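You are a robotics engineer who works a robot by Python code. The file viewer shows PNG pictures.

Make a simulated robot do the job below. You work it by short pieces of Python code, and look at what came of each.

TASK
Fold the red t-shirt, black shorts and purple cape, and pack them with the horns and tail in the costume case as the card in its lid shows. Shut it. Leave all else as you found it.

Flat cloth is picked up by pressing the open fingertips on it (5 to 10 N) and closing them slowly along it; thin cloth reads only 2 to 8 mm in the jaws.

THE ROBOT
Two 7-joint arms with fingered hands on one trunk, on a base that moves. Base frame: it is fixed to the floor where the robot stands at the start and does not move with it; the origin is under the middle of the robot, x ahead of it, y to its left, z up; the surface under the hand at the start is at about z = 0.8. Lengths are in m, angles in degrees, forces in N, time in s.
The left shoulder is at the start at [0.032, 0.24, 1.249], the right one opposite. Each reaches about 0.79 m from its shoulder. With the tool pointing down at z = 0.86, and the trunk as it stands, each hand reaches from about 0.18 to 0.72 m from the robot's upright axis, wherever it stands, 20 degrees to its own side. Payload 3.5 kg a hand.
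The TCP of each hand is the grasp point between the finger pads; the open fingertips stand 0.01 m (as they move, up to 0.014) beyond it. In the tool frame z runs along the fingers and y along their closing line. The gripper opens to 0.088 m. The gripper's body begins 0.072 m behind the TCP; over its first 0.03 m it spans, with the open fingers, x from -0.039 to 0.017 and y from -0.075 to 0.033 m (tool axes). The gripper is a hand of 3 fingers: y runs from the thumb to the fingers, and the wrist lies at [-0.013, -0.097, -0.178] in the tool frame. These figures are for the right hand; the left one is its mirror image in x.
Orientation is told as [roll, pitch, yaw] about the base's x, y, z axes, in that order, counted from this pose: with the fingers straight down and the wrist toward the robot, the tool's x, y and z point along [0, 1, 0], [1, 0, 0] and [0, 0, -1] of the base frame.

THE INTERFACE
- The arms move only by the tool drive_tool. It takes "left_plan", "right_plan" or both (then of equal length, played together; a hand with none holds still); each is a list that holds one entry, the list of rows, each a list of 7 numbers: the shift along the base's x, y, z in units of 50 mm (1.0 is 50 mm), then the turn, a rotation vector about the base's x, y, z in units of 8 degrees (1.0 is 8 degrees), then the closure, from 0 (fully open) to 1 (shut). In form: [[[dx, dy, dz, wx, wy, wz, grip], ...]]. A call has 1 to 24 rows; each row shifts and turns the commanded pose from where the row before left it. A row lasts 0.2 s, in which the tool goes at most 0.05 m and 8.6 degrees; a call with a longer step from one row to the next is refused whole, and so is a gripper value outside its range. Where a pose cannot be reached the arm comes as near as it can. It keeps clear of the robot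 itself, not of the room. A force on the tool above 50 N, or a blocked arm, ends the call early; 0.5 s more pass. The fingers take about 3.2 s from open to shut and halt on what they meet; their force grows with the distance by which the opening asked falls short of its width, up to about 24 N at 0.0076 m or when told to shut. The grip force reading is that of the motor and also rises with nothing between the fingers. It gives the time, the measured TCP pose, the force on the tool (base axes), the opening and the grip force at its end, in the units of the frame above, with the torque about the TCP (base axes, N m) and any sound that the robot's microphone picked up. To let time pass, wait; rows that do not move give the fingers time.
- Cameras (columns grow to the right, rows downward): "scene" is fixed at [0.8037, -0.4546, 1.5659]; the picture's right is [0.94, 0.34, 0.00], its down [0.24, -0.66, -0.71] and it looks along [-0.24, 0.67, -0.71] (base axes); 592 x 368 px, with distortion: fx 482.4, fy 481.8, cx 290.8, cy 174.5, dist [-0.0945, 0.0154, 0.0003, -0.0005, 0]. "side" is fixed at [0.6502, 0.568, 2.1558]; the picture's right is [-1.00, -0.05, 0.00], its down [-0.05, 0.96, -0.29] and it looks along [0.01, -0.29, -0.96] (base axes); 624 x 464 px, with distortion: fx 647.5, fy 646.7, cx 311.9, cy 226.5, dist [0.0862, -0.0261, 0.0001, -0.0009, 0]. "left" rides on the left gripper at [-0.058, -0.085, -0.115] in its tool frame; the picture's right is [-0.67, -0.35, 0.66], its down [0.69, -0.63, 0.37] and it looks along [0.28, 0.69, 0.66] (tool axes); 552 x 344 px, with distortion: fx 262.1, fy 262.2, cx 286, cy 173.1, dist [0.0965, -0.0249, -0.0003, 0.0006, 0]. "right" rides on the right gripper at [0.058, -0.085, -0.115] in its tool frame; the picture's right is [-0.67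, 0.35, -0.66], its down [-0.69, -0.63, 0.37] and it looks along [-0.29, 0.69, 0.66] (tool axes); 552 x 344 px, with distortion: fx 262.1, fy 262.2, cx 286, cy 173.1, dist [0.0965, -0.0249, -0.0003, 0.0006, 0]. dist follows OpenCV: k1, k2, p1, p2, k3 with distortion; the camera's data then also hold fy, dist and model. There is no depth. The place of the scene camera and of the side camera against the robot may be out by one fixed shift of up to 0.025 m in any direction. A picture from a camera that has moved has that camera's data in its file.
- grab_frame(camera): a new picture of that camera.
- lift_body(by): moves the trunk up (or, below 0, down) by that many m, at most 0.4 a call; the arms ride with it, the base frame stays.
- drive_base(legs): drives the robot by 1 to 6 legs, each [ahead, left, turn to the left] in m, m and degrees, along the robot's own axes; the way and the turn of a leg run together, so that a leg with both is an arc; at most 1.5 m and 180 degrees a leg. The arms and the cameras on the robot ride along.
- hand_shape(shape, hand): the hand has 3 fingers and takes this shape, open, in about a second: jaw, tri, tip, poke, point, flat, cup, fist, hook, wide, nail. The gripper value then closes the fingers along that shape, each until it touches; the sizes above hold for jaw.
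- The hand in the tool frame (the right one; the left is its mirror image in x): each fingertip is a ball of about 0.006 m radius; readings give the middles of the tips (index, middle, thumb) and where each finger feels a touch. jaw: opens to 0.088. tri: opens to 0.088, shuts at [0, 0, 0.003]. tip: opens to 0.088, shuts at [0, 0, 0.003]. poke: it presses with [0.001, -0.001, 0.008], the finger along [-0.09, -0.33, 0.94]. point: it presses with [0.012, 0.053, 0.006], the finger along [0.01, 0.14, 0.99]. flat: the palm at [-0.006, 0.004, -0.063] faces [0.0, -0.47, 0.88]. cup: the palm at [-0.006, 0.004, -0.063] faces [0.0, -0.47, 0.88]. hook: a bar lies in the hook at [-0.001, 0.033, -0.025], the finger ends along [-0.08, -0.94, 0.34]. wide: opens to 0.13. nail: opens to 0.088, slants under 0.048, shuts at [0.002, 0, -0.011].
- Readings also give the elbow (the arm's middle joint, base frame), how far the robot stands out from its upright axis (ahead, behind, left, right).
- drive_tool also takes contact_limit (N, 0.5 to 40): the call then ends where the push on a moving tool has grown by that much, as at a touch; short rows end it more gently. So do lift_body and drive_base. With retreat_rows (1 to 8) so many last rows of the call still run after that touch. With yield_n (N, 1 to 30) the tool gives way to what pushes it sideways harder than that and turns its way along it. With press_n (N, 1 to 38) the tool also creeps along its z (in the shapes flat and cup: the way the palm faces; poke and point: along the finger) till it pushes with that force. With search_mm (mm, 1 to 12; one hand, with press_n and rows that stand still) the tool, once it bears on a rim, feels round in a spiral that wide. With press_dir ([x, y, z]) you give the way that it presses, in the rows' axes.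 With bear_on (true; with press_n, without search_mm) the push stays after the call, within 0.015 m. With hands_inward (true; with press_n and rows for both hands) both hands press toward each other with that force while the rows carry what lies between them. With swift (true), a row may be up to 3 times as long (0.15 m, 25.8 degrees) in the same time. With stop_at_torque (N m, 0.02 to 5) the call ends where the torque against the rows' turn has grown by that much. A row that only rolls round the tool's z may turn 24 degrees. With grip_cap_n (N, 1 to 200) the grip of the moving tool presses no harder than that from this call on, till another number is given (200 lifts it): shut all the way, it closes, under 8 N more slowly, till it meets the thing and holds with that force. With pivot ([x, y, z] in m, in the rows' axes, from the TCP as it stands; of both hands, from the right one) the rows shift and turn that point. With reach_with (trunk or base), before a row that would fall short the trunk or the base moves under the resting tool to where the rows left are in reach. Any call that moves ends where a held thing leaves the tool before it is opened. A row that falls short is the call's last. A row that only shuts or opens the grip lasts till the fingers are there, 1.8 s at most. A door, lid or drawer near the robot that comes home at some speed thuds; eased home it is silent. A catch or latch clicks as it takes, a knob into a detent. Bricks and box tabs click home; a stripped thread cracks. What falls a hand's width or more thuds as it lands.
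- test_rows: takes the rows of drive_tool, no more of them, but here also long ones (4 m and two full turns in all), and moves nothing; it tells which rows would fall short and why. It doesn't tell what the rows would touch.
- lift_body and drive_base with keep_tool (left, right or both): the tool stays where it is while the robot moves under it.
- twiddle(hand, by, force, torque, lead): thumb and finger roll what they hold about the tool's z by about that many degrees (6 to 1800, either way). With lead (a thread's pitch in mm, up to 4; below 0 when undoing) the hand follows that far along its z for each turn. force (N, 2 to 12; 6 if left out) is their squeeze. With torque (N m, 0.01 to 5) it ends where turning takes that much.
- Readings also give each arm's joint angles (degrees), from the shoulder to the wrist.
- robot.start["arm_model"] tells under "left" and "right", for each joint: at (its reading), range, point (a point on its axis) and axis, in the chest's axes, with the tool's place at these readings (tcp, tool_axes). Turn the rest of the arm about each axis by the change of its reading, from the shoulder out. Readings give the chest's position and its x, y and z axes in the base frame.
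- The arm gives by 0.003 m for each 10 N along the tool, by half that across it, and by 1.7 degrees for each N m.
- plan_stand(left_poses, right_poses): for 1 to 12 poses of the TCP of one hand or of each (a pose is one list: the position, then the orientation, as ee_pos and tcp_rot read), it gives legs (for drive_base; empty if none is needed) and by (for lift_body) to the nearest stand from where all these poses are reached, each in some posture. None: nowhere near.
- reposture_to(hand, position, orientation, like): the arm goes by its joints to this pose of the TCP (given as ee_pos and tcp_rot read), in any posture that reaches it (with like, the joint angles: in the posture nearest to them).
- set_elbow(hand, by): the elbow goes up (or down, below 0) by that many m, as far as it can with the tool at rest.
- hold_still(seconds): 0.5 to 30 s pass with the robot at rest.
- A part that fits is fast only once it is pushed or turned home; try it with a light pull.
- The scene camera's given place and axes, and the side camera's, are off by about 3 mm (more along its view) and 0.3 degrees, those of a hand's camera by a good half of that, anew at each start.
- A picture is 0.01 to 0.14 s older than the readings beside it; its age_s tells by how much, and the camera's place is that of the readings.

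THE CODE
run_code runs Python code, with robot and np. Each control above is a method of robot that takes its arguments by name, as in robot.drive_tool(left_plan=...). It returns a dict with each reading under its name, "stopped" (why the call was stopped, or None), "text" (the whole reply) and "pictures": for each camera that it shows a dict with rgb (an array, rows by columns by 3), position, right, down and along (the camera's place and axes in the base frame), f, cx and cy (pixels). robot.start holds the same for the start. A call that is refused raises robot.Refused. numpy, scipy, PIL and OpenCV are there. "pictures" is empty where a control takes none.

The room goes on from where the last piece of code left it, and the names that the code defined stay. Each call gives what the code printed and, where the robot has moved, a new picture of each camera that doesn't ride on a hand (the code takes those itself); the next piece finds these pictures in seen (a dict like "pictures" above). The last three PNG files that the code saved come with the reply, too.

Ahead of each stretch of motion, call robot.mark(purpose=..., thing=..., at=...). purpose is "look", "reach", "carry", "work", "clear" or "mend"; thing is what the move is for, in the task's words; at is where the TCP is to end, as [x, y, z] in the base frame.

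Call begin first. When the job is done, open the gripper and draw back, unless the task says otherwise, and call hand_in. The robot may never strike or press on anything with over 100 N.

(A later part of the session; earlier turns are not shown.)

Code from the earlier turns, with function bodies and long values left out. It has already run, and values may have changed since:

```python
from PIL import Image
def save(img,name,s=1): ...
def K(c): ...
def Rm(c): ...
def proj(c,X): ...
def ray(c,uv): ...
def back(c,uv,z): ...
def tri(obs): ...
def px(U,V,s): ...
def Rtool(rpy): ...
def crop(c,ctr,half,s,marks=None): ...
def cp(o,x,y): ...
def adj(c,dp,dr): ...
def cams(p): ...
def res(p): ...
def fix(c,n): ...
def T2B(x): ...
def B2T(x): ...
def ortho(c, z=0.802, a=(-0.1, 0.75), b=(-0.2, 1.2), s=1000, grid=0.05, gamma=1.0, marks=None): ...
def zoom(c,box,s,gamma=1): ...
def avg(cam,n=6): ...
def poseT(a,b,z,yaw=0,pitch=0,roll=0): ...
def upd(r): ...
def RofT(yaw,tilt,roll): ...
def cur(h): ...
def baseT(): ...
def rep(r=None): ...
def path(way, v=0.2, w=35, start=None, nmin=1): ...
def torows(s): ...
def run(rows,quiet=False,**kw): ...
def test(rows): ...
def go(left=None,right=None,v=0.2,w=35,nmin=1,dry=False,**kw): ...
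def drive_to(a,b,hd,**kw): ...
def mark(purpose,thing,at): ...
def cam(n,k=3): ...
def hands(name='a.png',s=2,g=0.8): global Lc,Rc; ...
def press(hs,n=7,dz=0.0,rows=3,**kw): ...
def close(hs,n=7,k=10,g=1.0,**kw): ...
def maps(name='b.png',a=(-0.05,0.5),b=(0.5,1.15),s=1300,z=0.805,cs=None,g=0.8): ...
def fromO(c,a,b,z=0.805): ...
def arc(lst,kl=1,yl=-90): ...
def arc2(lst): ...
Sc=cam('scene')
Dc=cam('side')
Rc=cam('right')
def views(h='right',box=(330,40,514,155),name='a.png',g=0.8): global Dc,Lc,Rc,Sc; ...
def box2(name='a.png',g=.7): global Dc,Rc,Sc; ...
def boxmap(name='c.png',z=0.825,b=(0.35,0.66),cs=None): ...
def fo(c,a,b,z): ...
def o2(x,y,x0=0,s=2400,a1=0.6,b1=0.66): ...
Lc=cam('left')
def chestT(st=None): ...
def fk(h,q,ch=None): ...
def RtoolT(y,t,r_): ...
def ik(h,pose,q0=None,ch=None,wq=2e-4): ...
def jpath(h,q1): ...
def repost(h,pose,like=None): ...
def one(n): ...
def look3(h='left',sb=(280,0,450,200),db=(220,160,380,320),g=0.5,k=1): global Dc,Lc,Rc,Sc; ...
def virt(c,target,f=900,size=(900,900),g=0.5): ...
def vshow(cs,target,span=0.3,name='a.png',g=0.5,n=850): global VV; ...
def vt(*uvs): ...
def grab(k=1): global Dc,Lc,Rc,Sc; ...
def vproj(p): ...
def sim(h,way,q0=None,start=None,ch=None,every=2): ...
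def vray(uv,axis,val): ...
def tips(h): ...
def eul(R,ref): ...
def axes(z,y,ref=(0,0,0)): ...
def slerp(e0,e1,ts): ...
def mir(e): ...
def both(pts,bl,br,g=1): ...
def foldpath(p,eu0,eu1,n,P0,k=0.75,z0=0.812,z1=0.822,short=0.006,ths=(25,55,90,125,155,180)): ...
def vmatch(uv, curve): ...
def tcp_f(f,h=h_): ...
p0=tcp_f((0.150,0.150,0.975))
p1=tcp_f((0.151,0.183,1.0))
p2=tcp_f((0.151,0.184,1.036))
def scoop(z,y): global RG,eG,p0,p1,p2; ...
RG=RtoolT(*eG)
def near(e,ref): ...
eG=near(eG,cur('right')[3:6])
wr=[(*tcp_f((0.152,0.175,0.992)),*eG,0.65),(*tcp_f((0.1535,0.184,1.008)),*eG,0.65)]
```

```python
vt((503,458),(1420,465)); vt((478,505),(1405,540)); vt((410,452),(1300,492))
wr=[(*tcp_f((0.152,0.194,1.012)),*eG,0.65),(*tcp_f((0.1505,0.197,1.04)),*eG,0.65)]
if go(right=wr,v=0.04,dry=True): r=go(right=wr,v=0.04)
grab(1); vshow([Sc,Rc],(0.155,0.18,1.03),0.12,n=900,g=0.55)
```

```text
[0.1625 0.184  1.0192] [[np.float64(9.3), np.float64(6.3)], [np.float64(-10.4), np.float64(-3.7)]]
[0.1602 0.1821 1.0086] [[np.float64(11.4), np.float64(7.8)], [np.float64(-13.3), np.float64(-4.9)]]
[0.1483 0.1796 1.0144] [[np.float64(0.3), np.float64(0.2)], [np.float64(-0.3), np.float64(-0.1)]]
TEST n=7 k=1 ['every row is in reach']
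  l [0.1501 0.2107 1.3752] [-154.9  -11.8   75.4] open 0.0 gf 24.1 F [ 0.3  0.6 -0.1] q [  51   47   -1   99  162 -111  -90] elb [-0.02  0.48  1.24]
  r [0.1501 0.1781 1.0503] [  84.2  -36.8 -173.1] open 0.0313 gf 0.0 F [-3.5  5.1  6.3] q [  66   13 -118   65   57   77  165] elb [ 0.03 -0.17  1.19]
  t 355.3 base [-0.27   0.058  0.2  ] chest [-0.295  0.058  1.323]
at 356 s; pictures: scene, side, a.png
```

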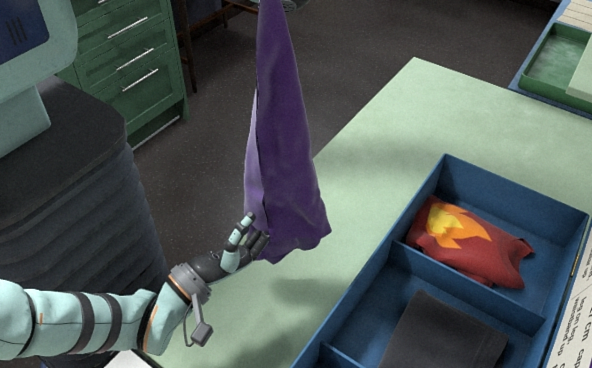

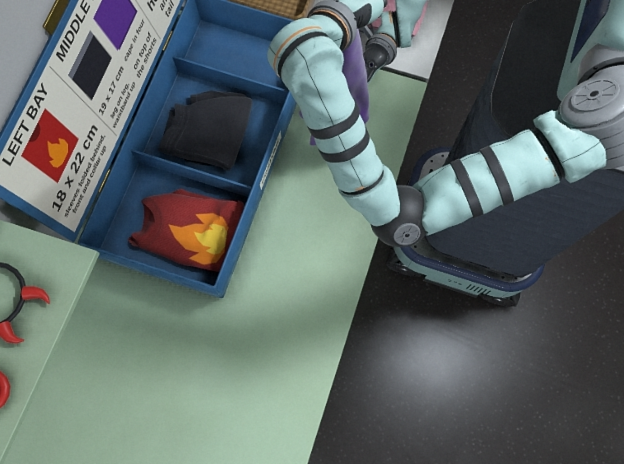

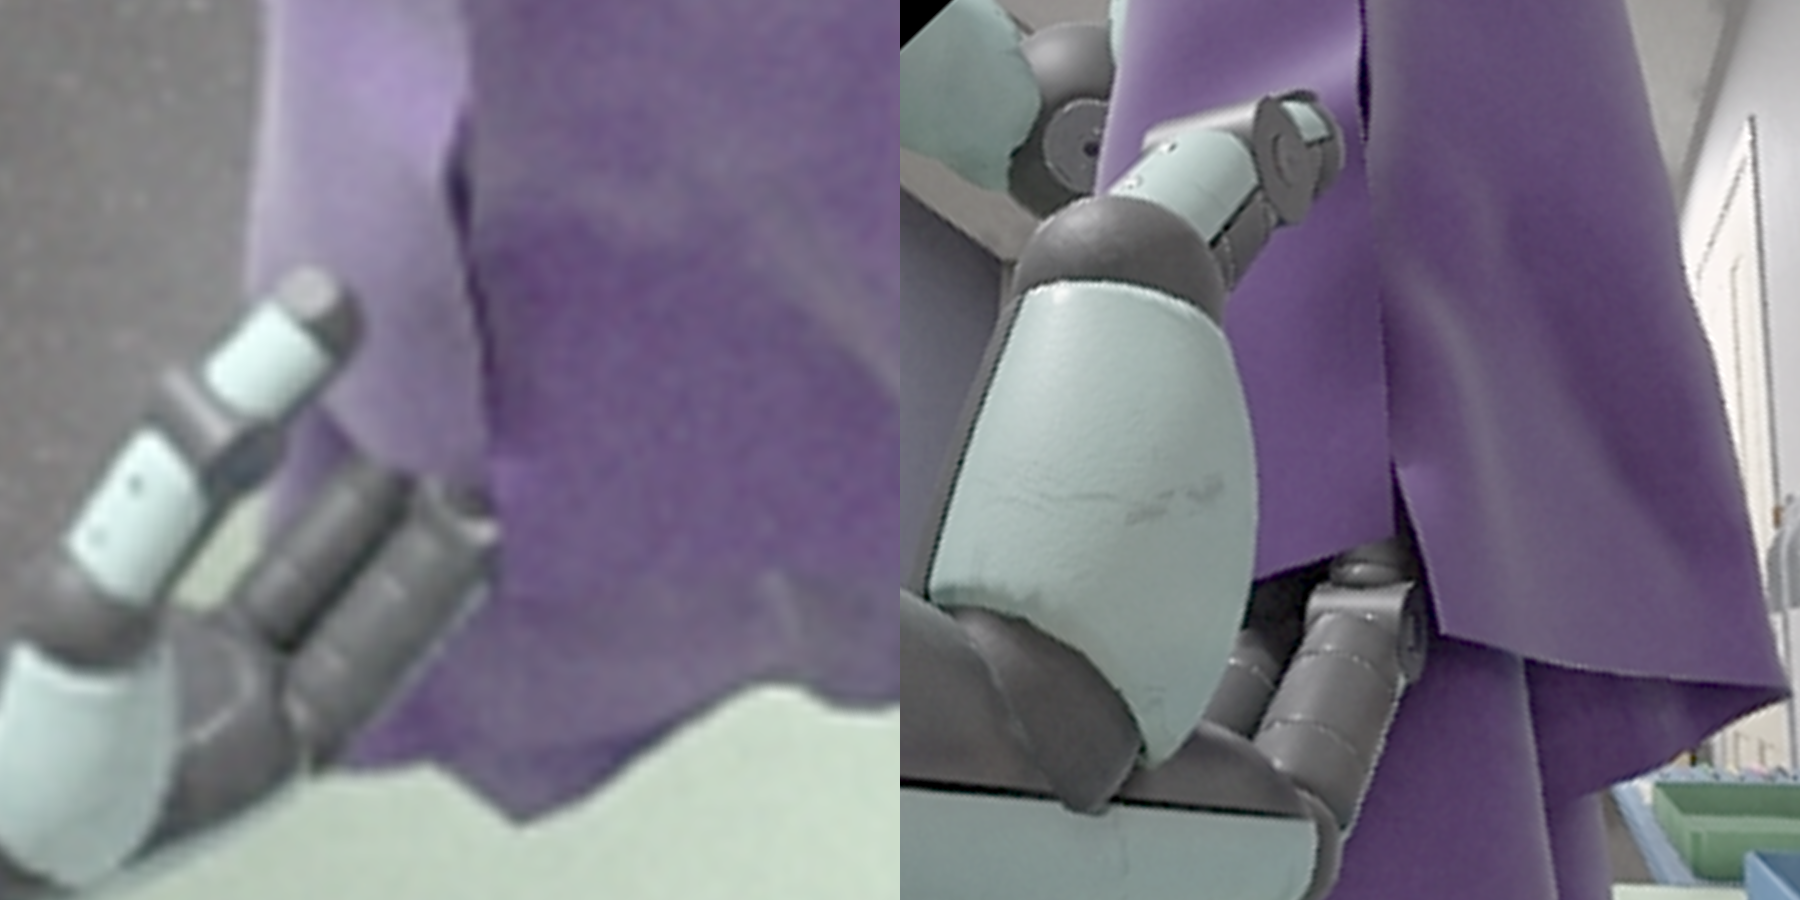

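```python
pc=tcp_f((0.146,0.192,1.037),0.007)
r=go(right=[(*pc,*eG,1.0)],nmin=7,quiet=True); r=close(['right'],0,1)
mark('work','purple cape (spread out)',(0.16,0.03,1.25))
ER=slerp(eG,near((15,0,75),eG),[.3,.65,1]);print(np.round(ER))
wr=[(0.14,0.13,1.06,*ER[0],1)]
if go(right=wr,dry=True): r=go(right=wr,v=0.08,w=25)
grab(1); vshow([Sc,Rc],(0.15,0.17,1.08),0.3,n=900,g=0.55)
```

```text
l [0.1501 0.2108 1.3753] [-154.9  -11.8   75.4] open 0.0 gf 24.0 F [0.4 0.6 0. ] q [  51   47   -1   99  162 -111  -90] elb [-0.02  0.48  1.24]
  r [0.1466 0.1839 1.0379] [  83.7  -36.6 -173.3] open 0.0 gf 23.8 F [-2.8  4.8  7.5] q [  64   10 -118   61   56   78  165] elb [ 0.02 -0.16  1.18]
  t 358.0 base [-0.27   0.058  0.2  ] chest [-0.295  0.059  1.323]
[[  54.  -41. -214.]
 [  26.  -26. -256.]
 [  15.    0. -285.]]
TEST n=6 k=1 ['every row is in reach']
  l [0.1502 0.2106 1.3753] [-154.9  -11.8   75.4] open 0.0 gf 24.4 F [ 0.5  0.5 -0.3] q [  51   47   -1   99  162 -111  -90] elb [-0.02  0.48  1.24]
  r [0.14   0.1294 1.0604] [ 54.1 -40.3 145.9] open 0.0 gf 24.0 F [-2.5  6.   5.8] q [  71   26 -119   78   55   67  139] elb [ 0.04 -0.23  1.23]
  t 360.4 base [-0.27   0.058  0.2  ] chest [-0.295  0.058  1.323]
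at 361 s; pictures: scene, side, a.png
```

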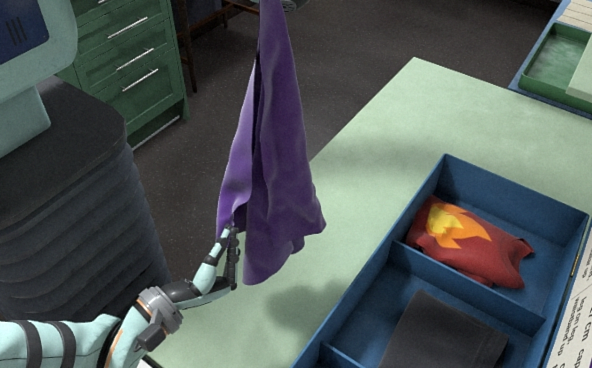

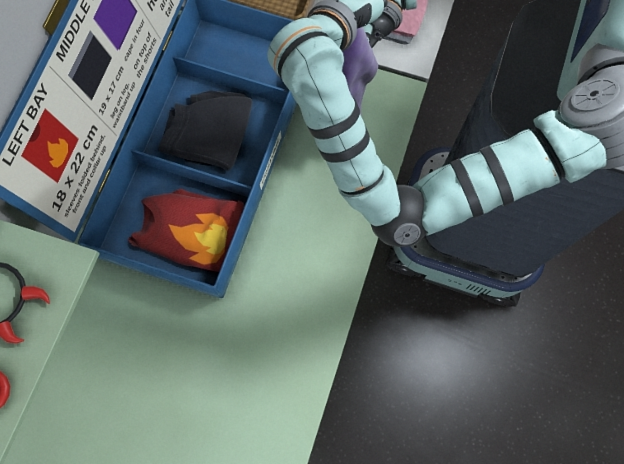

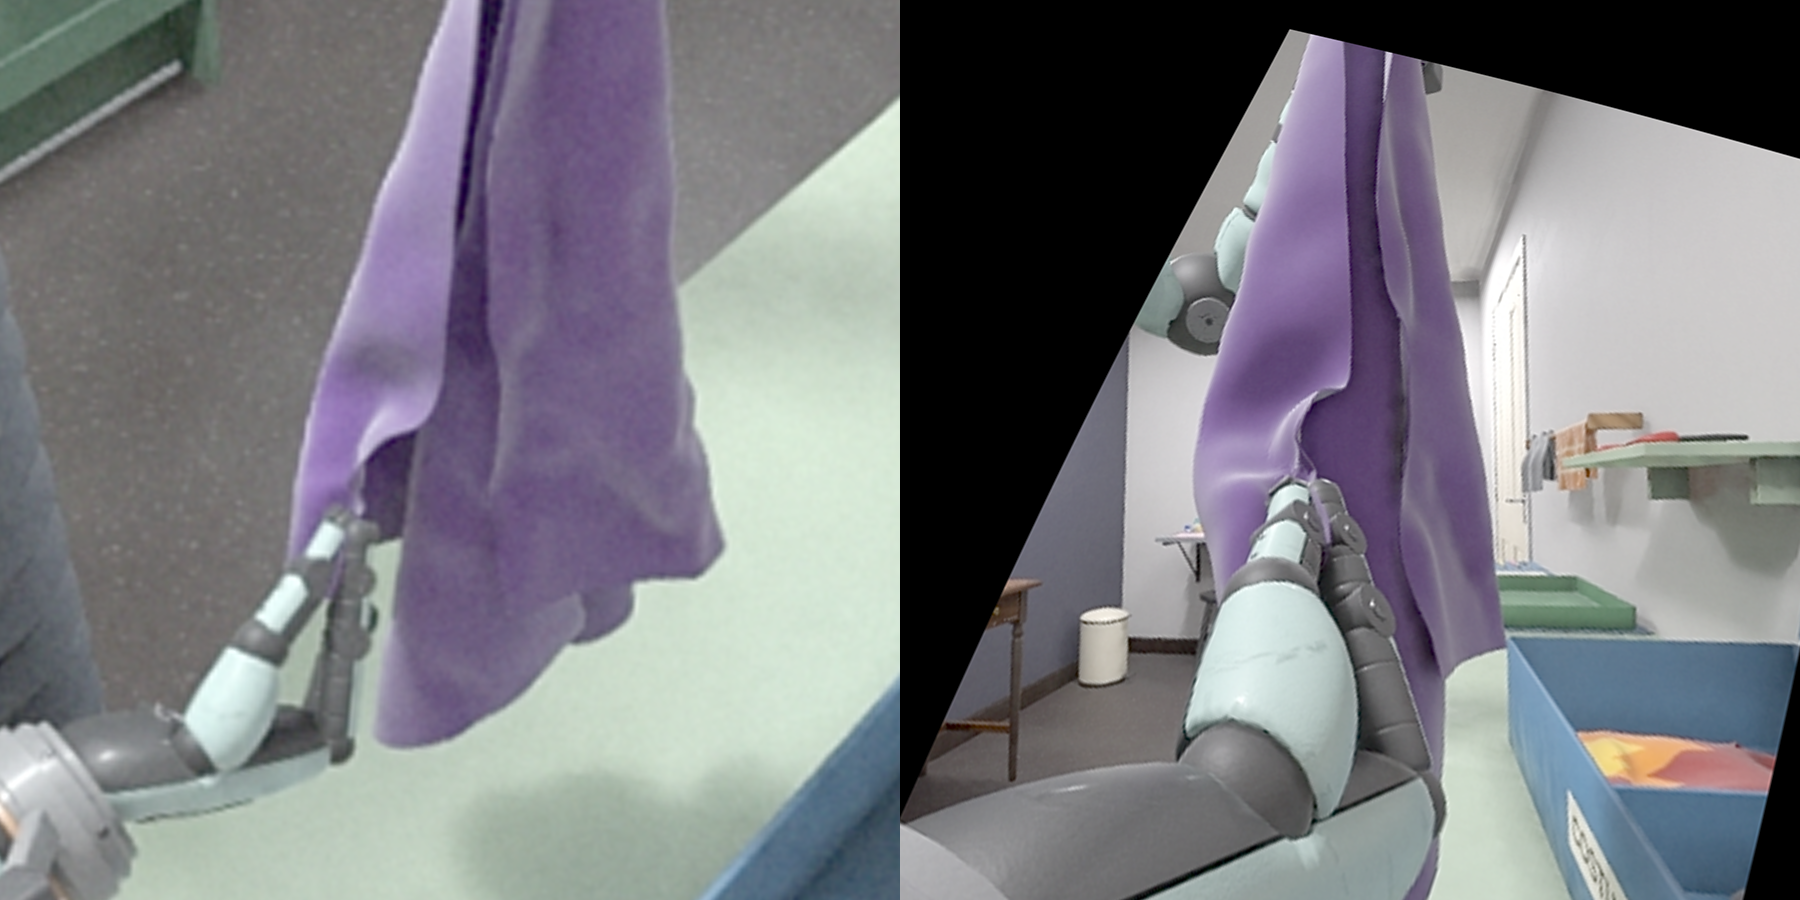

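```python
r=drive_to(-0.37,0.375,0)
cl=cur('left');cr=cur('right');print(cl,cr)
ER=slerp(cr[3:6],(10,8,45),[.3,.6,.85,1]);print(np.round(ER))
wl=[(0.09,0.535,1.36,-115,-8,62,1),(0.13,0.54,1.32,-70,3,35,1),(0.17,0.54,1.27,-32,8,10,1),(0.19,0.54,1.23,-5,8,-5,1)]
wr=[(0.07,0.37,1.10,*ER[0],1),(0.12,0.28,1.15,*ER[1],1),(0.17,0.23,1.20,*ER[2],1),(0.19,0.21,1.23,*ER[3],1)]
rows,S=path({'left':wl,'right':wr});print(np.round(np.linalg.norm(S['left'][:,:3]-S['right'][:,:3],axis=1),3))
sim('left',wl,every=6);sim('right',wr,every=4)
ok=go(left=wl,right=wr,dry=True)
```

```text
l [0.0517 0.531  1.3753] [-155.   -11.8   75.4] open 0.0 gf 23.9 F [-0.2  1.4 -1.7] q [  51   47   -1   99  162 -111  -90] elb [-0.12  0.8   1.24]
  r [0.0413 0.4495 1.0608] [ 53.9 -40.3 145.8] open 0.0 gf 23.7 F [-3.6  4.8  6.9] q [  71   26 -119   78   55   67  139] elb [-0.06  0.09  1.23]
  t 366.3 base [-0.371  0.378 -0.2  ] chest [-0.393  0.38   1.323]
[   0.0517    0.531     1.3753 -155.      -11.8      75.4       1.    ] [  0.0413   0.4495   1.0608  53.9    -40.3    145.8      1.    ]
[[ 29. -35. 107.]
 [ 14. -19.  77.]
 [ 10.  -2.  57.]
 [ 10.   8.  45.]]
[0.325 0.323 0.32  0.317 0.314 0.312 0.31  0.309 0.308 0.307 0.307 0.308 0.308 0.309 0.31  0.311 0.311 0.312 0.313 0.314 0.315 0.317 0.319 0.322 0.325 0.328
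 0.33 ]
[   0.05    0.53    1.37 -151.82  -11.67   74.64] [  51.   47.   -0.  101.  159. -109.  -89.] 0.0 0.0 [-0.12  0.8   1.23]
[   0.09    0.54    1.36 -114.95   -7.99   61.98] [ 51.  53.  -5. 116. 120. -90. -54.] 0.0 0.0 [-0.13  0.82  1.25]
[  0.12   0.54   1.33 -80.96   0.57  42.11] [ 61.  56. -21. 116. 101. -93.  -5.] 0.0 0.0 [-0.12  0.82  1.3 ]
[  0.16   0.54   1.29 -45.84   7.06  18.86] [ 65.  53. -31. 107.  92. -97.  35.] 0.0 0.0 [-0.1  0.8  1.3]
[ 0.19  0.54  1.24 -8.26  8.   -3.3 ] [ 62.  49. -36. 102.  80. -99.  75.] 0.0 0.0 [-0.09  0.78  1.28]
[ 0.19  0.54  1.23 -5.    8.   -5.  ] [ 62.  48. -36. 102.  79. -99.  79.] 0.0 0.0 [-0.09  0.78  1.27]
[  0.04   0.44   1.06  50.61 -40.15 141.06] [  72.   27. -119.   79.   55.   66.  137.] 0.0 0.0 [-0.06  0.08  1.24]
[  0.07   0.37   1.1   28.94 -34.69 107.02] [  84.   43. -124.   91.   54.   54.  127.] 0.0 0.0 [-0.06  0.03  1.33]
[  0.11   0.29   1.14  15.19 -20.88  79.9 ] [  97.   55. -131.   94.   47.   44.  123.] 0.0 0.0 [-0.08 -0.01  1.41]
[ 0.17  0.23  1.2   9.82 -3.44 57.93] [ 109.   61. -135.   91.   41.   34.  119.] 0.0 0.0 [-0.11 -0.02  1.46]
[ 0.19  0.21  1.23 10.    8.   45.  ] [ 115.   64. -134.   92.   38.   25.  114.] 0.0 0.0 [-0.13 -0.03  1.48]
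TEST n=26 k=2 ['every row is in reach']
at 367 s; pictures: scene, side
```

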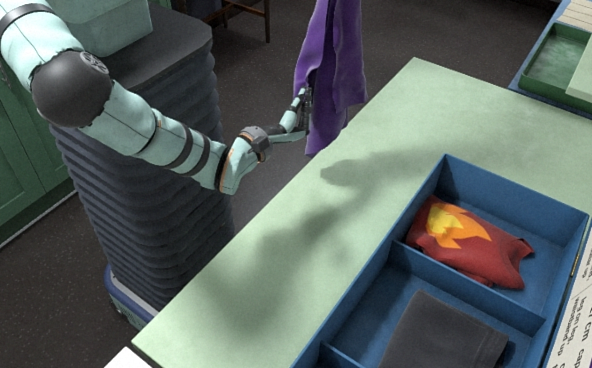

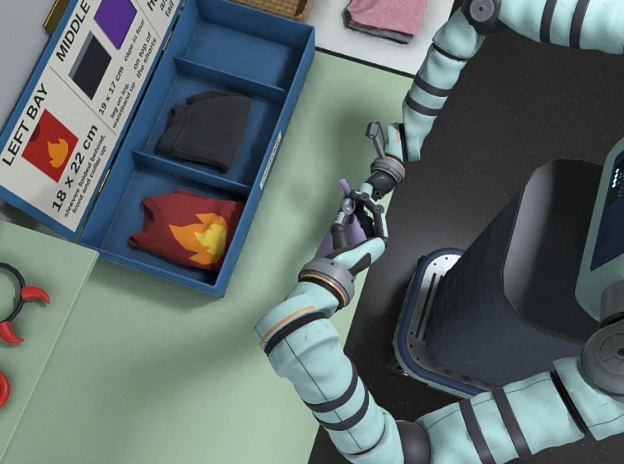

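```python
wl=[(0.09,0.535,1.372,-115,-8,62,1),(0.13,0.54,1.355,-70,3,35,1),(0.17,0.54,1.31,-32,8,10,1),(0.19,0.54,1.24,-5,6,-5,1)]
wr=[(0.07,0.37,1.11,*ER[0],1),(0.12,0.285,1.175,*ER[1],1),(0.17,0.235,1.225,*ER[2],1),(0.19,0.21,1.24,*ER[3],1)]
if go(left=wl,right=wr,dry=True): r=go(left=wl,right=wr)
grab(1); vshow([Sc,Dc,Rc,Lc],(0.19,0.375,1.04),0.56,n=800,g=0.55)
```

```text
TEST n=26 k=2 ['every row is in reach']
  l [0.1901 0.5378 1.2404] [-5.3  6.2 -5.1] open 0.0 gf 24.0 F [ 0.6  0.1 -0.1] q [ 69  54 -44 101  84 -94  80] elb [-0.09  0.79  1.31]
  r [0.1903 0.2091 1.2397] [ 9.9  7.9 45.4] open 0.0 gf 23.8 F [-1.7  1.5  1. ] q [ 114   67 -130   93   28   22  124] elb [-0.13 -0.04  1.48]
  t 377.2 base [-0.371  0.378 -0.2  ] chest [-0.393  0.376  1.324]
at 378 s; pictures: scene, side, a.png
```

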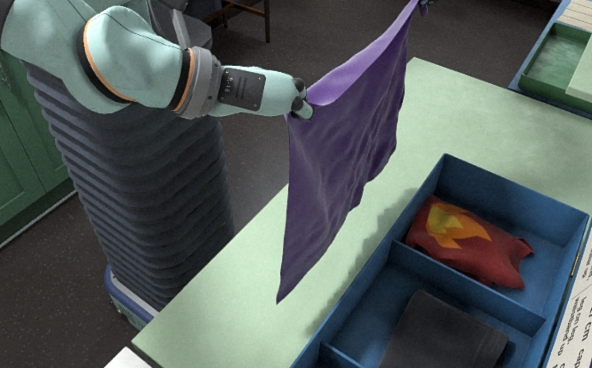

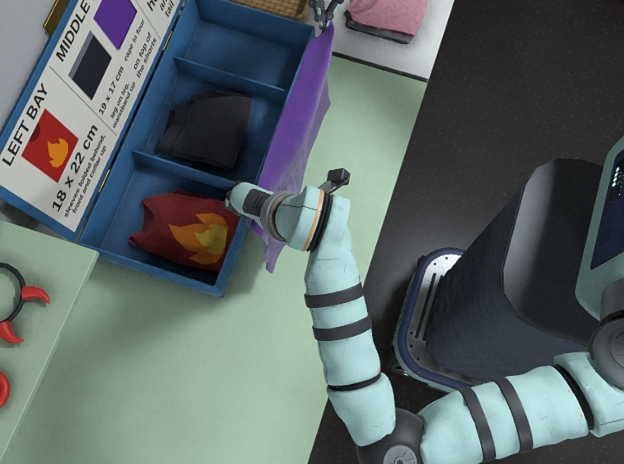

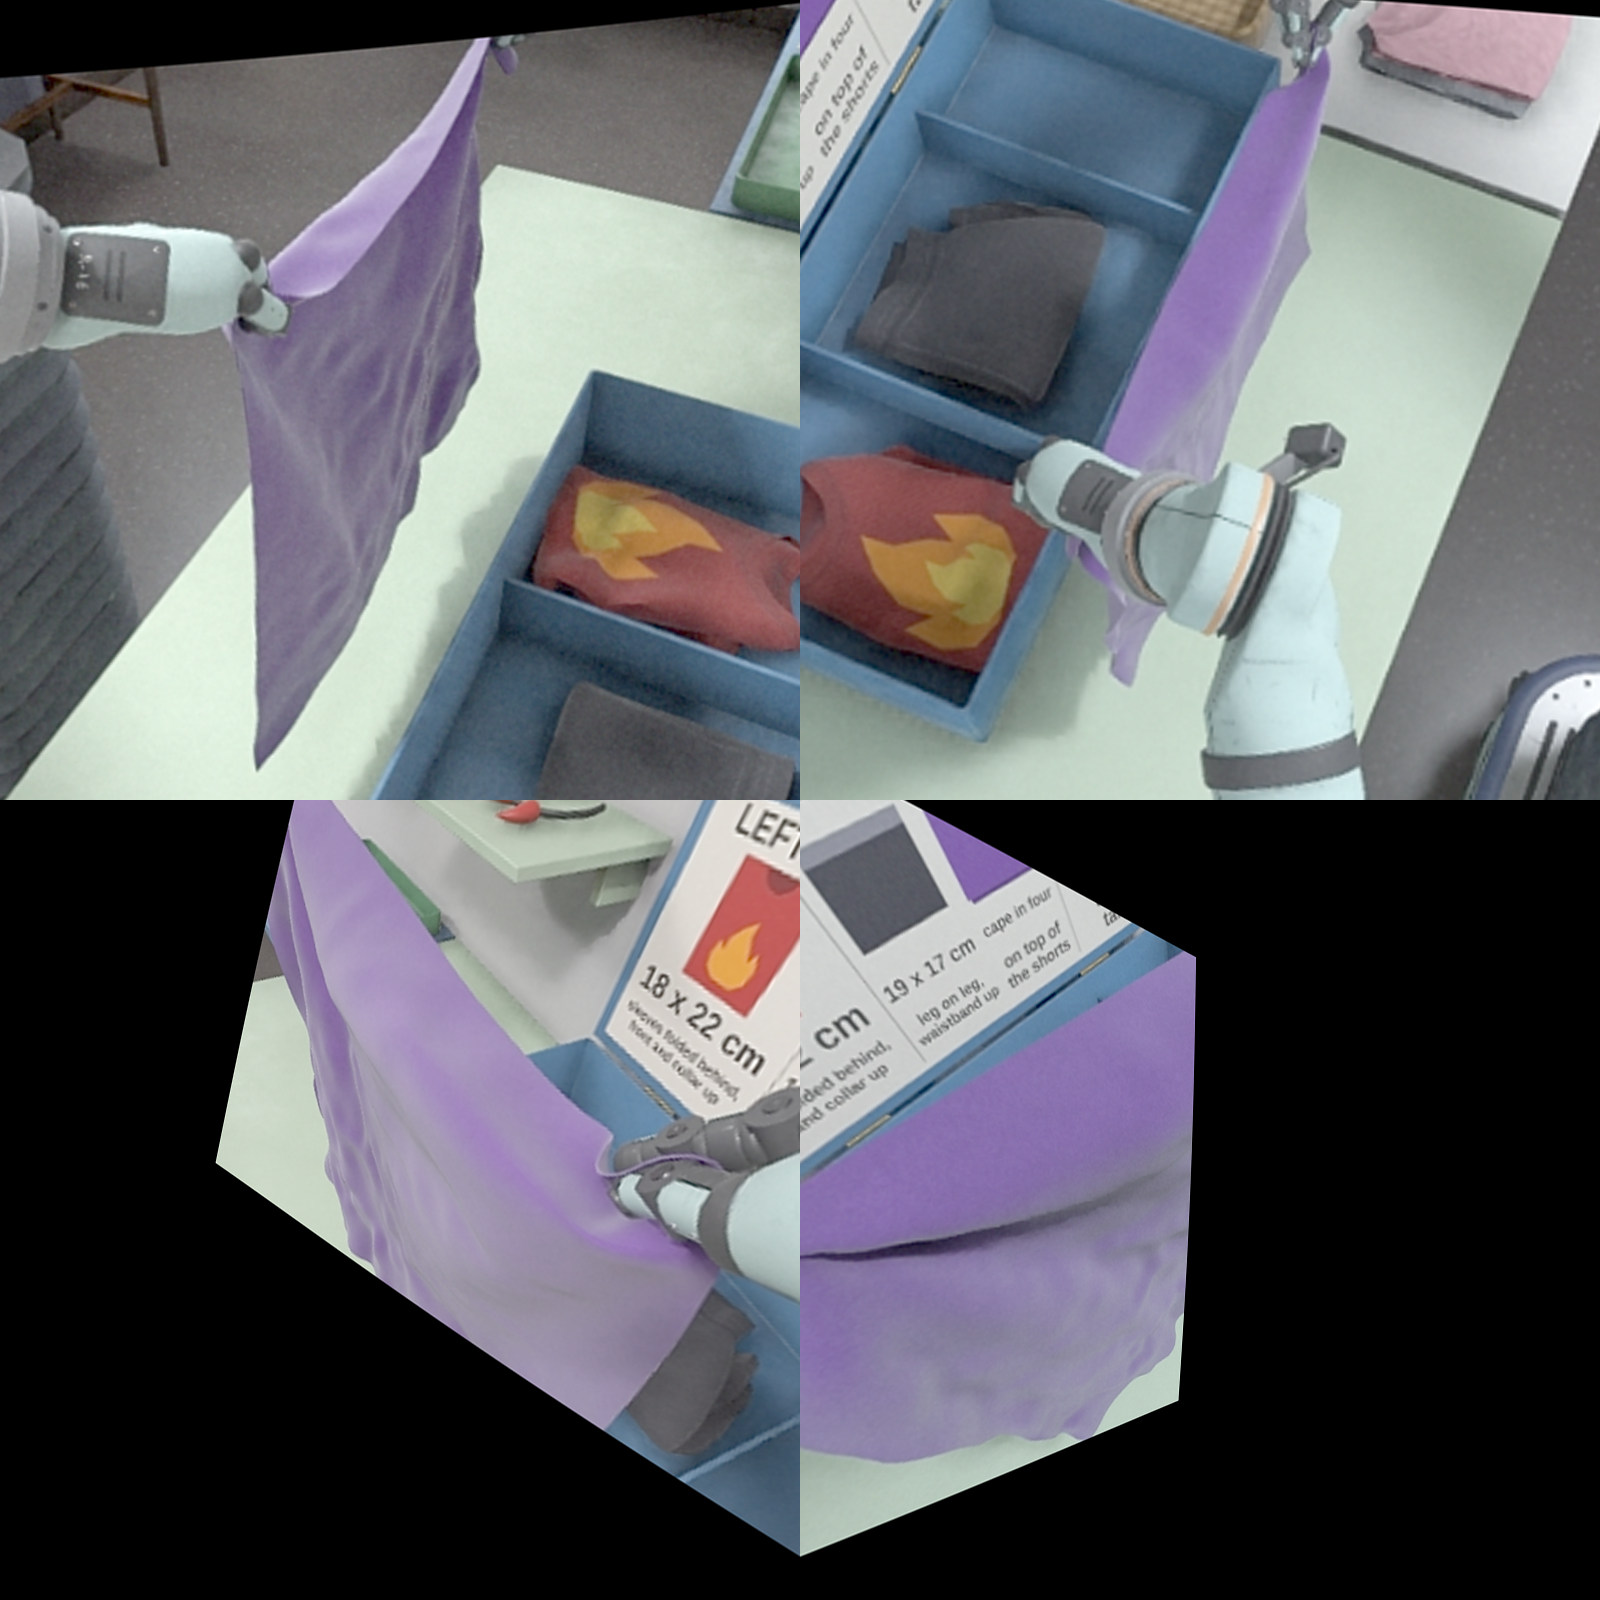

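```python
vt((257,770),(1308,255));vt((478,378),(1130,686))
for uv in [(257,770),(410,510),(420,460),(478,378)]: print(uv,[np.round(vray(uv,0,a),3) for a in (0.17,0.19)])
vt((400,205),(1200,255))
hands('b.png',2,0.55)
```

```text
[0.1846 0.16   0.8817] [[np.float64(-0.5), np.float64(-0.0)], [np.float64(-0.4), np.float64(0.0)]]
[0.1752 0.5566 0.912 ] [[np.float64(-7.2), np.float64(-0.0)], [np.float64(-8.8), np.float64(-0.3)]]
(257, 770) [array([0.17 , 0.178, 0.841]), array([0.19 , 0.154, 0.896])]
(410, 510) [array([0.17 , 0.438, 0.853]), array([0.19 , 0.394, 0.907])]
(420, 460) [array([0.17 , 0.458, 0.896]), array([0.19 , 0.412, 0.947])]
(478, 378) [array([0.17 , 0.59 , 0.883]), array([0.19 , 0.534, 0.935])]
[0.1998 0.3531 1.2136] [[np.float64(-0.7), np.float64(-0.0)], [np.float64(-0.6), np.float64(0.0)]]
at 380 s; pictures: b.png
```

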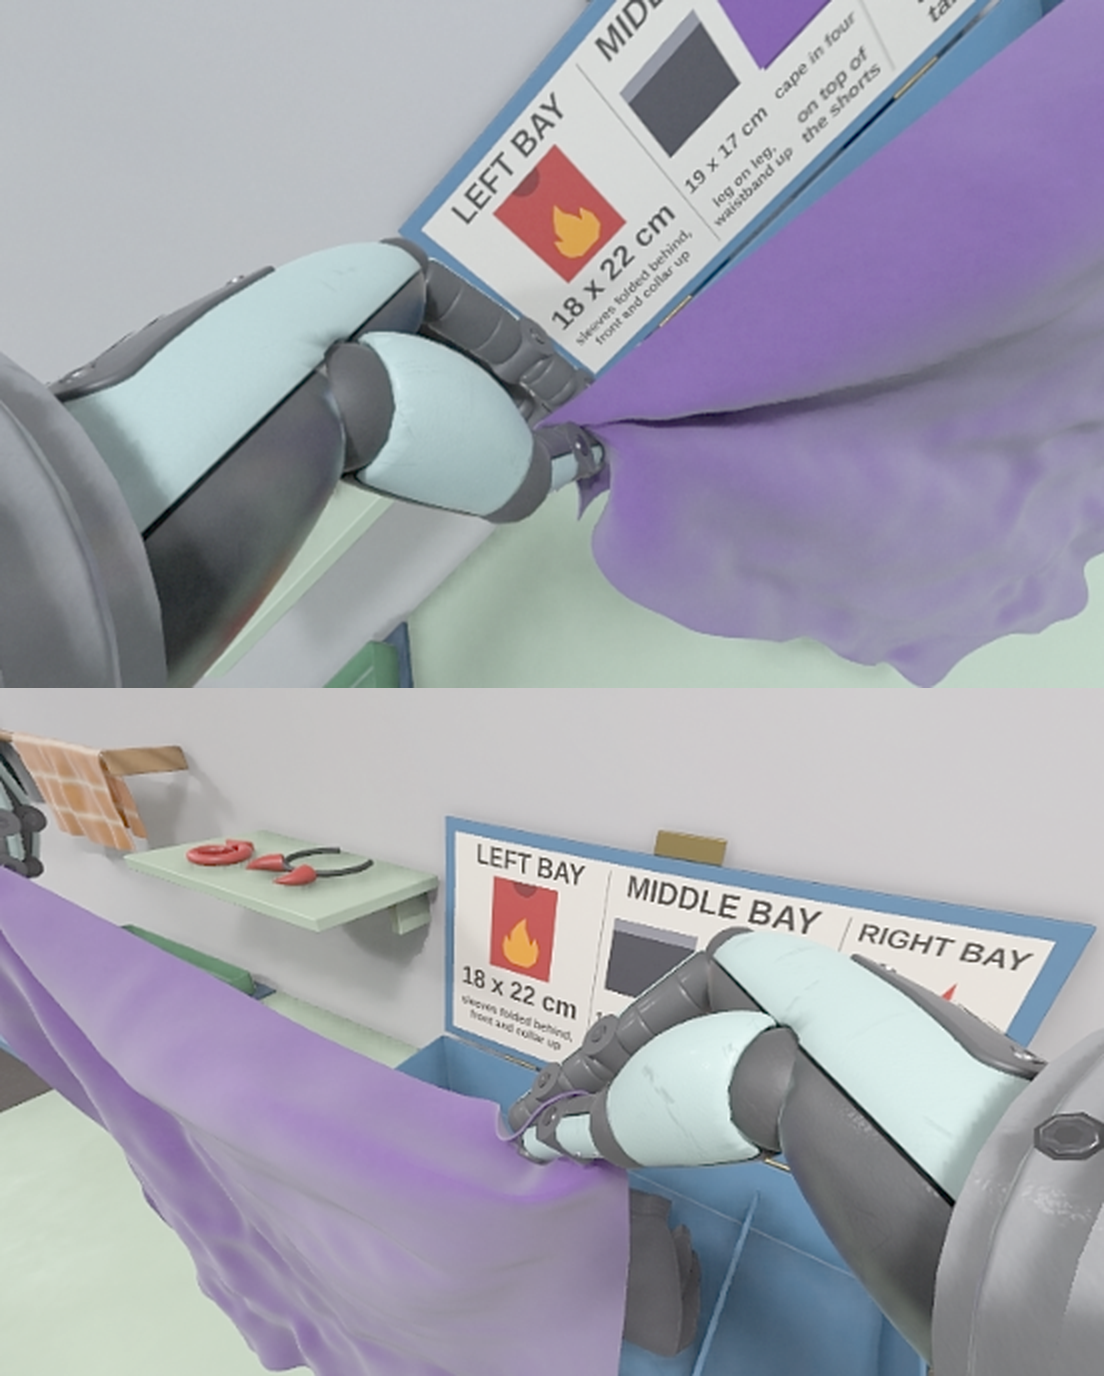

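```python
def pair(pts,bl=0.543,br=0.206,g=1,rr=42):
    return [(a,bl,z,0,t,-5,g) for a,z,t in pts],[(a,br,z,0,t,rr,g) for a,z,t in pts]
P1=[(0.215,1.175,5),(0.20,1.145,6),(0.11,1.065,10),(0.01,0.982,12)]
P2=[(0.06,0.97,4),(0.125,0.92,-3),(0.168,0.86,-8),(0.182,0.818,-8)]
wl,wr=pair(P1+P2);sim('right',wr,every=4)
mark('work','purple cape (first fold)',(0.182,0.375,0.818))
if go(left=wl,right=wr,dry=True):
    wl,wr=pair(P1);r=go(left=wl,right=wr,v=0.1)
grab(1); maps('a.png',a=(-0.05,0.30),b=(0.1,0.65),s=1500,g=0.55,cs=(Sc,Dc,Lc,Rc))
```

```text
[ 0.2   0.21  1.22  5.7   6.47 43.96] [ 112.   64. -129.   91.   31.   17.  126.] 0.0 0.0 [-0.12 -0.03  1.47]
[ 0.15  0.21  1.1   0.    8.41 42.  ] [ 70.  71. -91. 105.  20. -12. 127.] 0.0001 0.1 [-0.15 -0.1   1.34]
[ 0.02  0.21  1.    0.   11.82 42.  ] [ 26.  71. -65. 121. -14. -24. 136.] 0.0001 0.0 [-0.25 -0.13  1.22]
[ 0.12  0.21  0.93  0.   -1.94 42.  ] [ 52.  58. -88.  89.   1.  -6. 135.] 0.0001 0.0 [-0.15 -0.07  1.23]
[ 0.18  0.21  0.82  0.   -8.   42.  ] [ 52.  25. -96.  27.  -3.  30. 128.] 0.0003 0.1 [-0.11  0.07  1.15]
TEST n=17 k=1 ['every row is in reach']
  l [0.0098 0.5429 0.9824] [ 0.  11.5 -4.8] open 0.0 gf 24.0 F [ 0.6 -1.8  1.3] q [ 25  54 -59 131  26 -87 107] elb [-0.23  0.84  1.16]
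  r [0.0096 0.2058 0.9817] [ 0.3 12.  41.5] open 0.0 gf 23.8 F [-0.6  2.3  0.9] q [ 19  68 -59 120 -12 -23 129] elb [-0.27 -0.13  1.2 ]
  t 384.7 base [-0.371  0.378 -0.2  ] chest [-0.395  0.377  1.323]
at 385 s; pictures: scene, side, a.png
```

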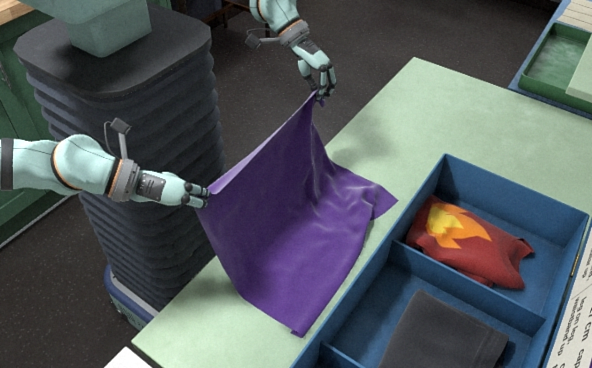

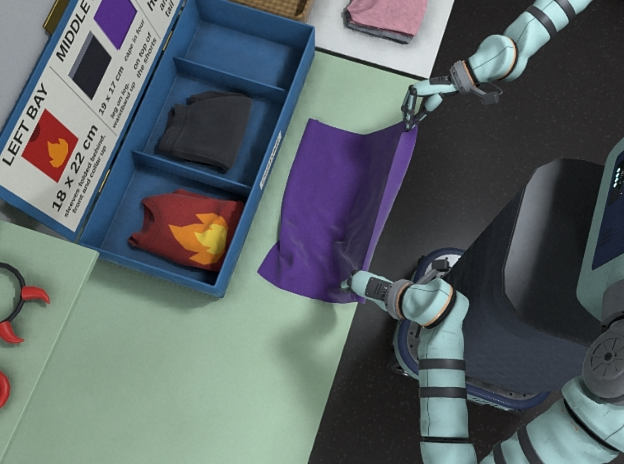

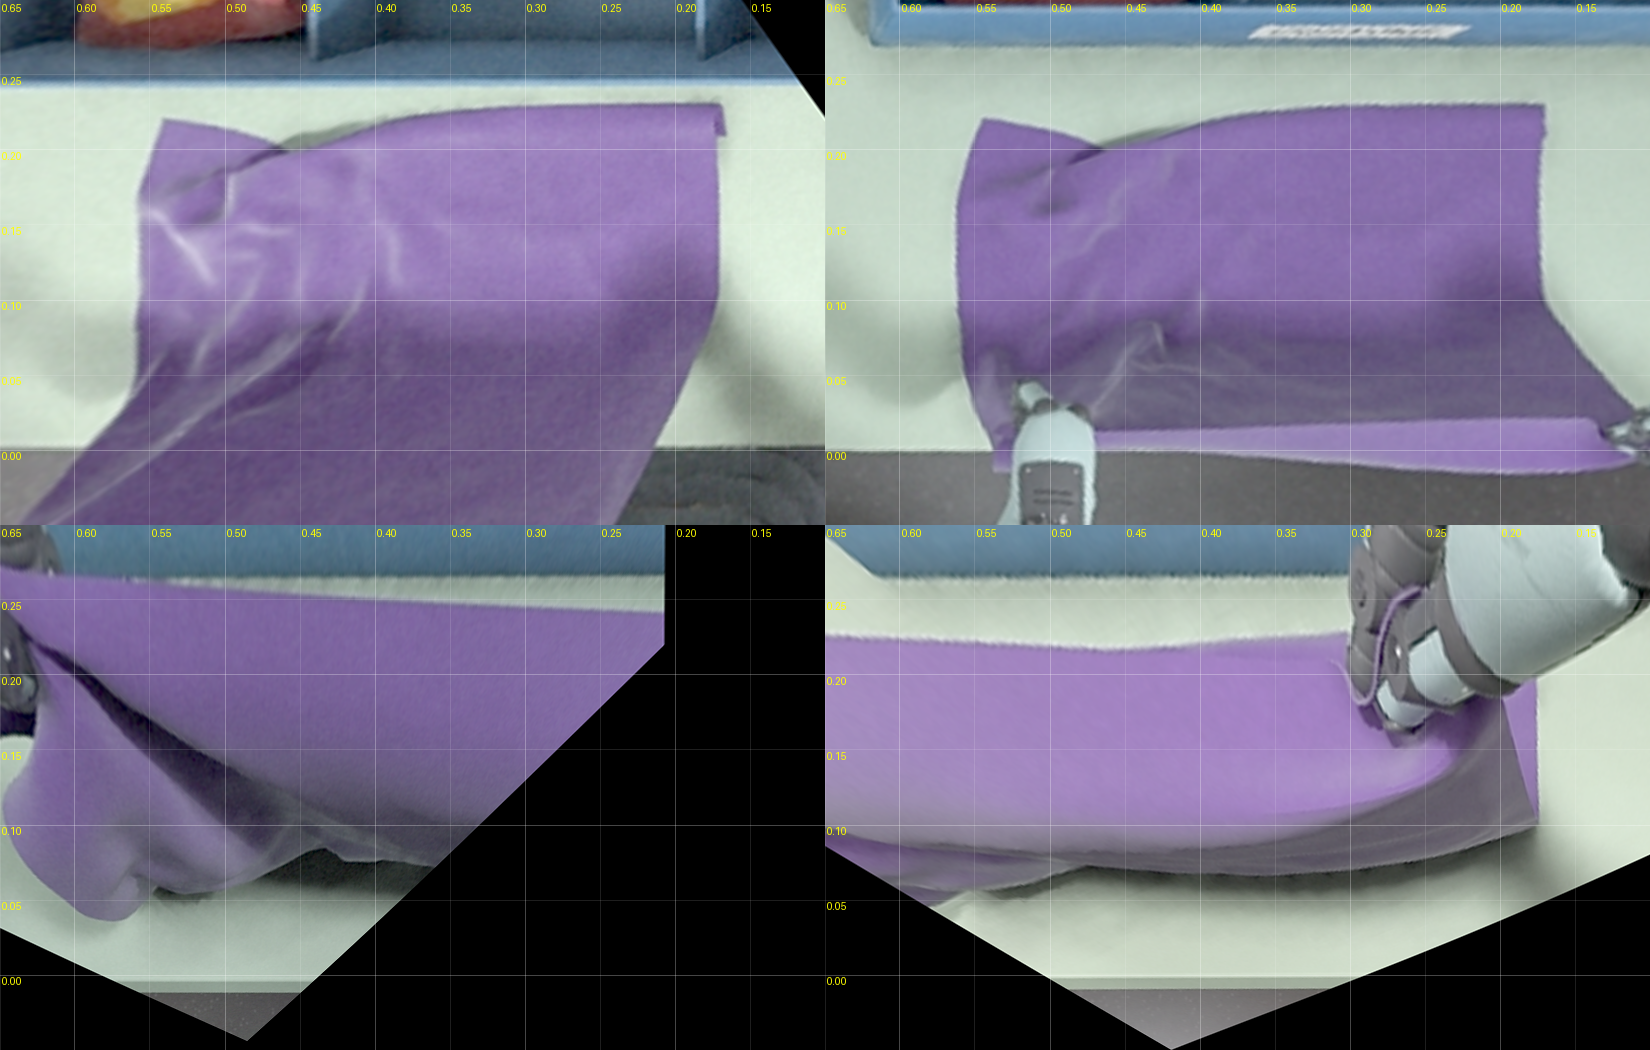

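```python
grab(4); vshow([Sc,Dc],(0.19,0.37,0.805),0.42,n=900,g=0.55)
W=Image.new('RGB',(1600,800))
for i,t in enumerate([(0.21,0.19,0.805),(0.19,0.51,0.805)]):
    V=virt(Sc,t,800*np.linalg.norm(T2B(t)-Sc['position'])/0.14,(800,800),0.55);W.paste(Image.fromarray(V['rgb']),(800*i,0))
W.save('b.png')
```

```text
at 385 s; pictures: a.png, b.png
```

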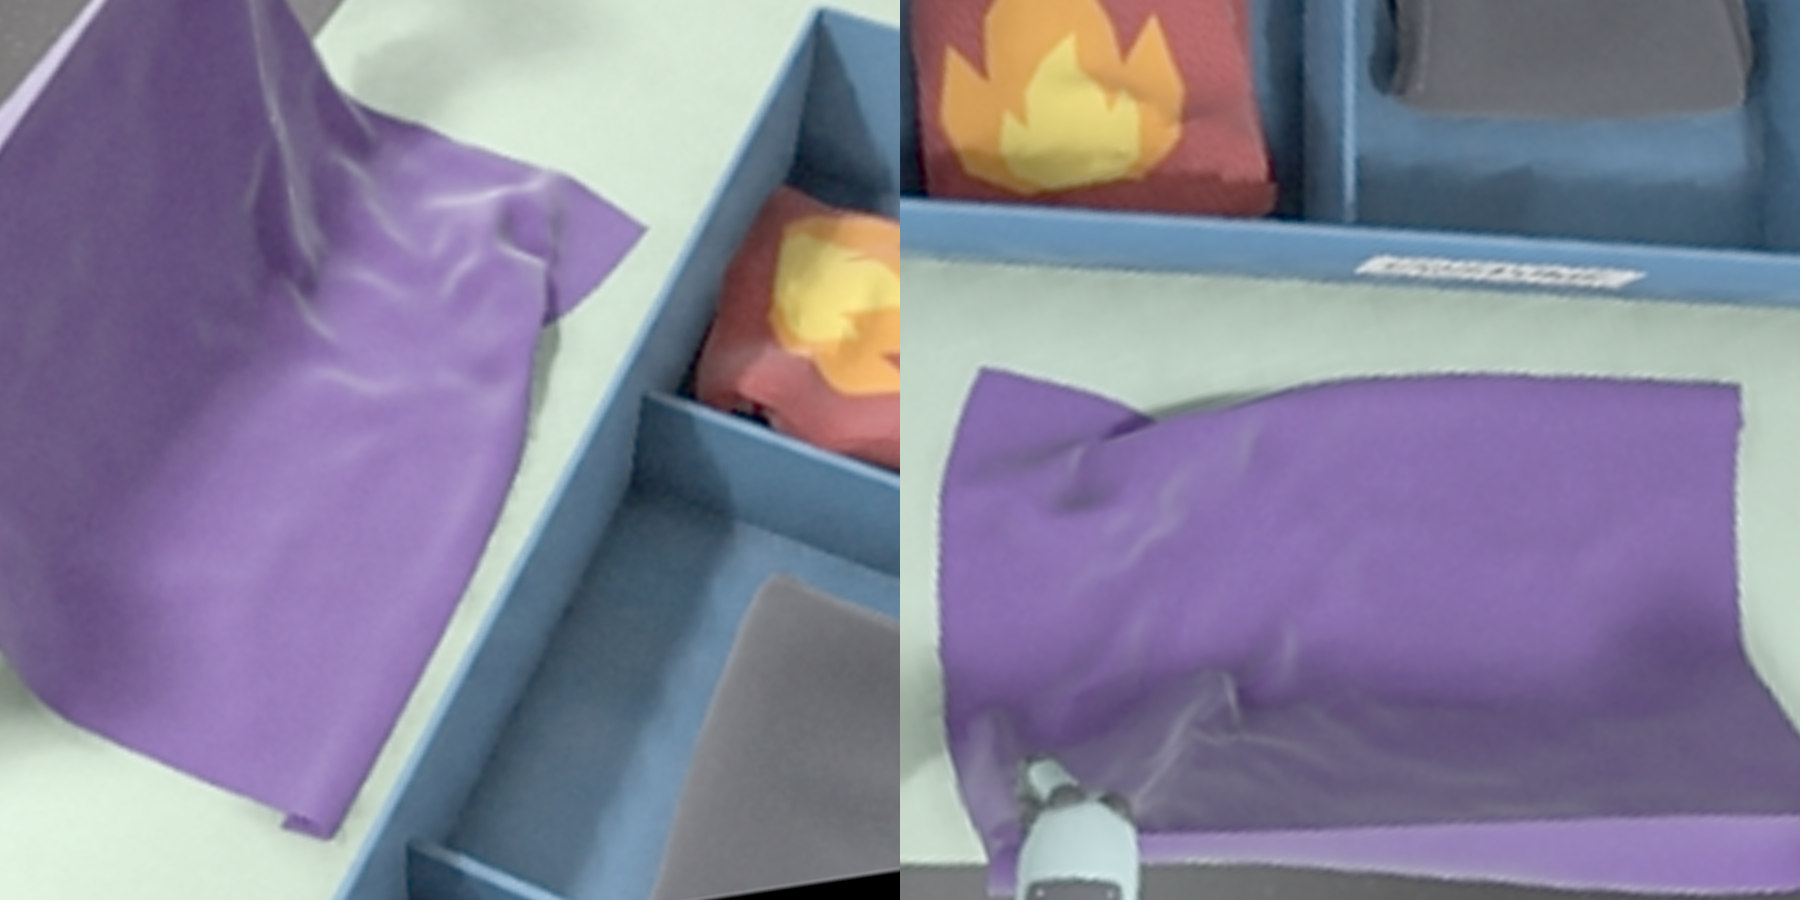

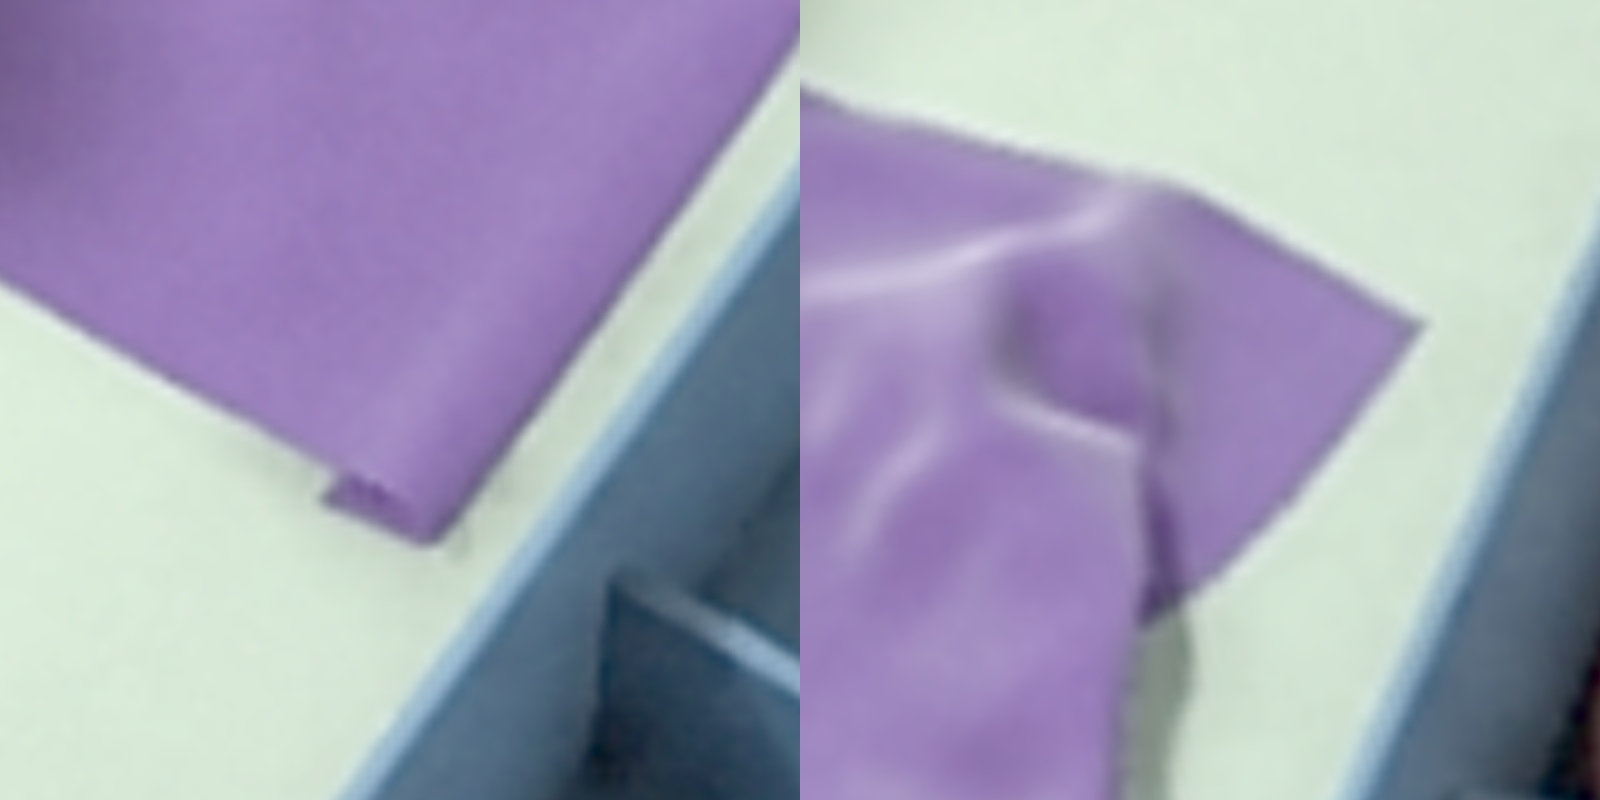

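```python
mark('mend','purple cape (unroll hem)',(-0.015,0.375,1.02))
wl,wr=pair([(-0.015,1.02,12)])
if go(left=wl,right=wr,dry=True): r=go(left=wl,right=wr,v=0.06)
grab(2); maps('a.png',a=(-0.05,0.30),b=(0.1,0.65),s=1500,g=0.55,cs=(Sc,Dc)); vshow([Sc],(0.17,0.37,0.805),0.42,name='b.png',n=900,g=0.55)
```

```text
TEST n=3 k=1 ['every row is in reach']
  l [-0.0149  0.5428  1.0197] [-0.1 12.1 -4.9] open 0.0 gf 24.3 F [ 0.  -1.6  1.5] q [ 24  56 -56 140  31 -96 109] elb [-0.23  0.85  1.16]
  r [-0.0156  0.2058  1.0205] [ 0.  12.  42.1] open 0.0 gf 24.1 F [-0.8  3.4  0.8] q [ 17  74 -57 130  -8 -27 130] elb [-0.28 -0.14  1.23]
  t 386.5 base [-0.371  0.378 -0.2  ] chest [-0.395  0.376  1.324]
at 387 s; pictures: scene, side, a.png, b.png
```

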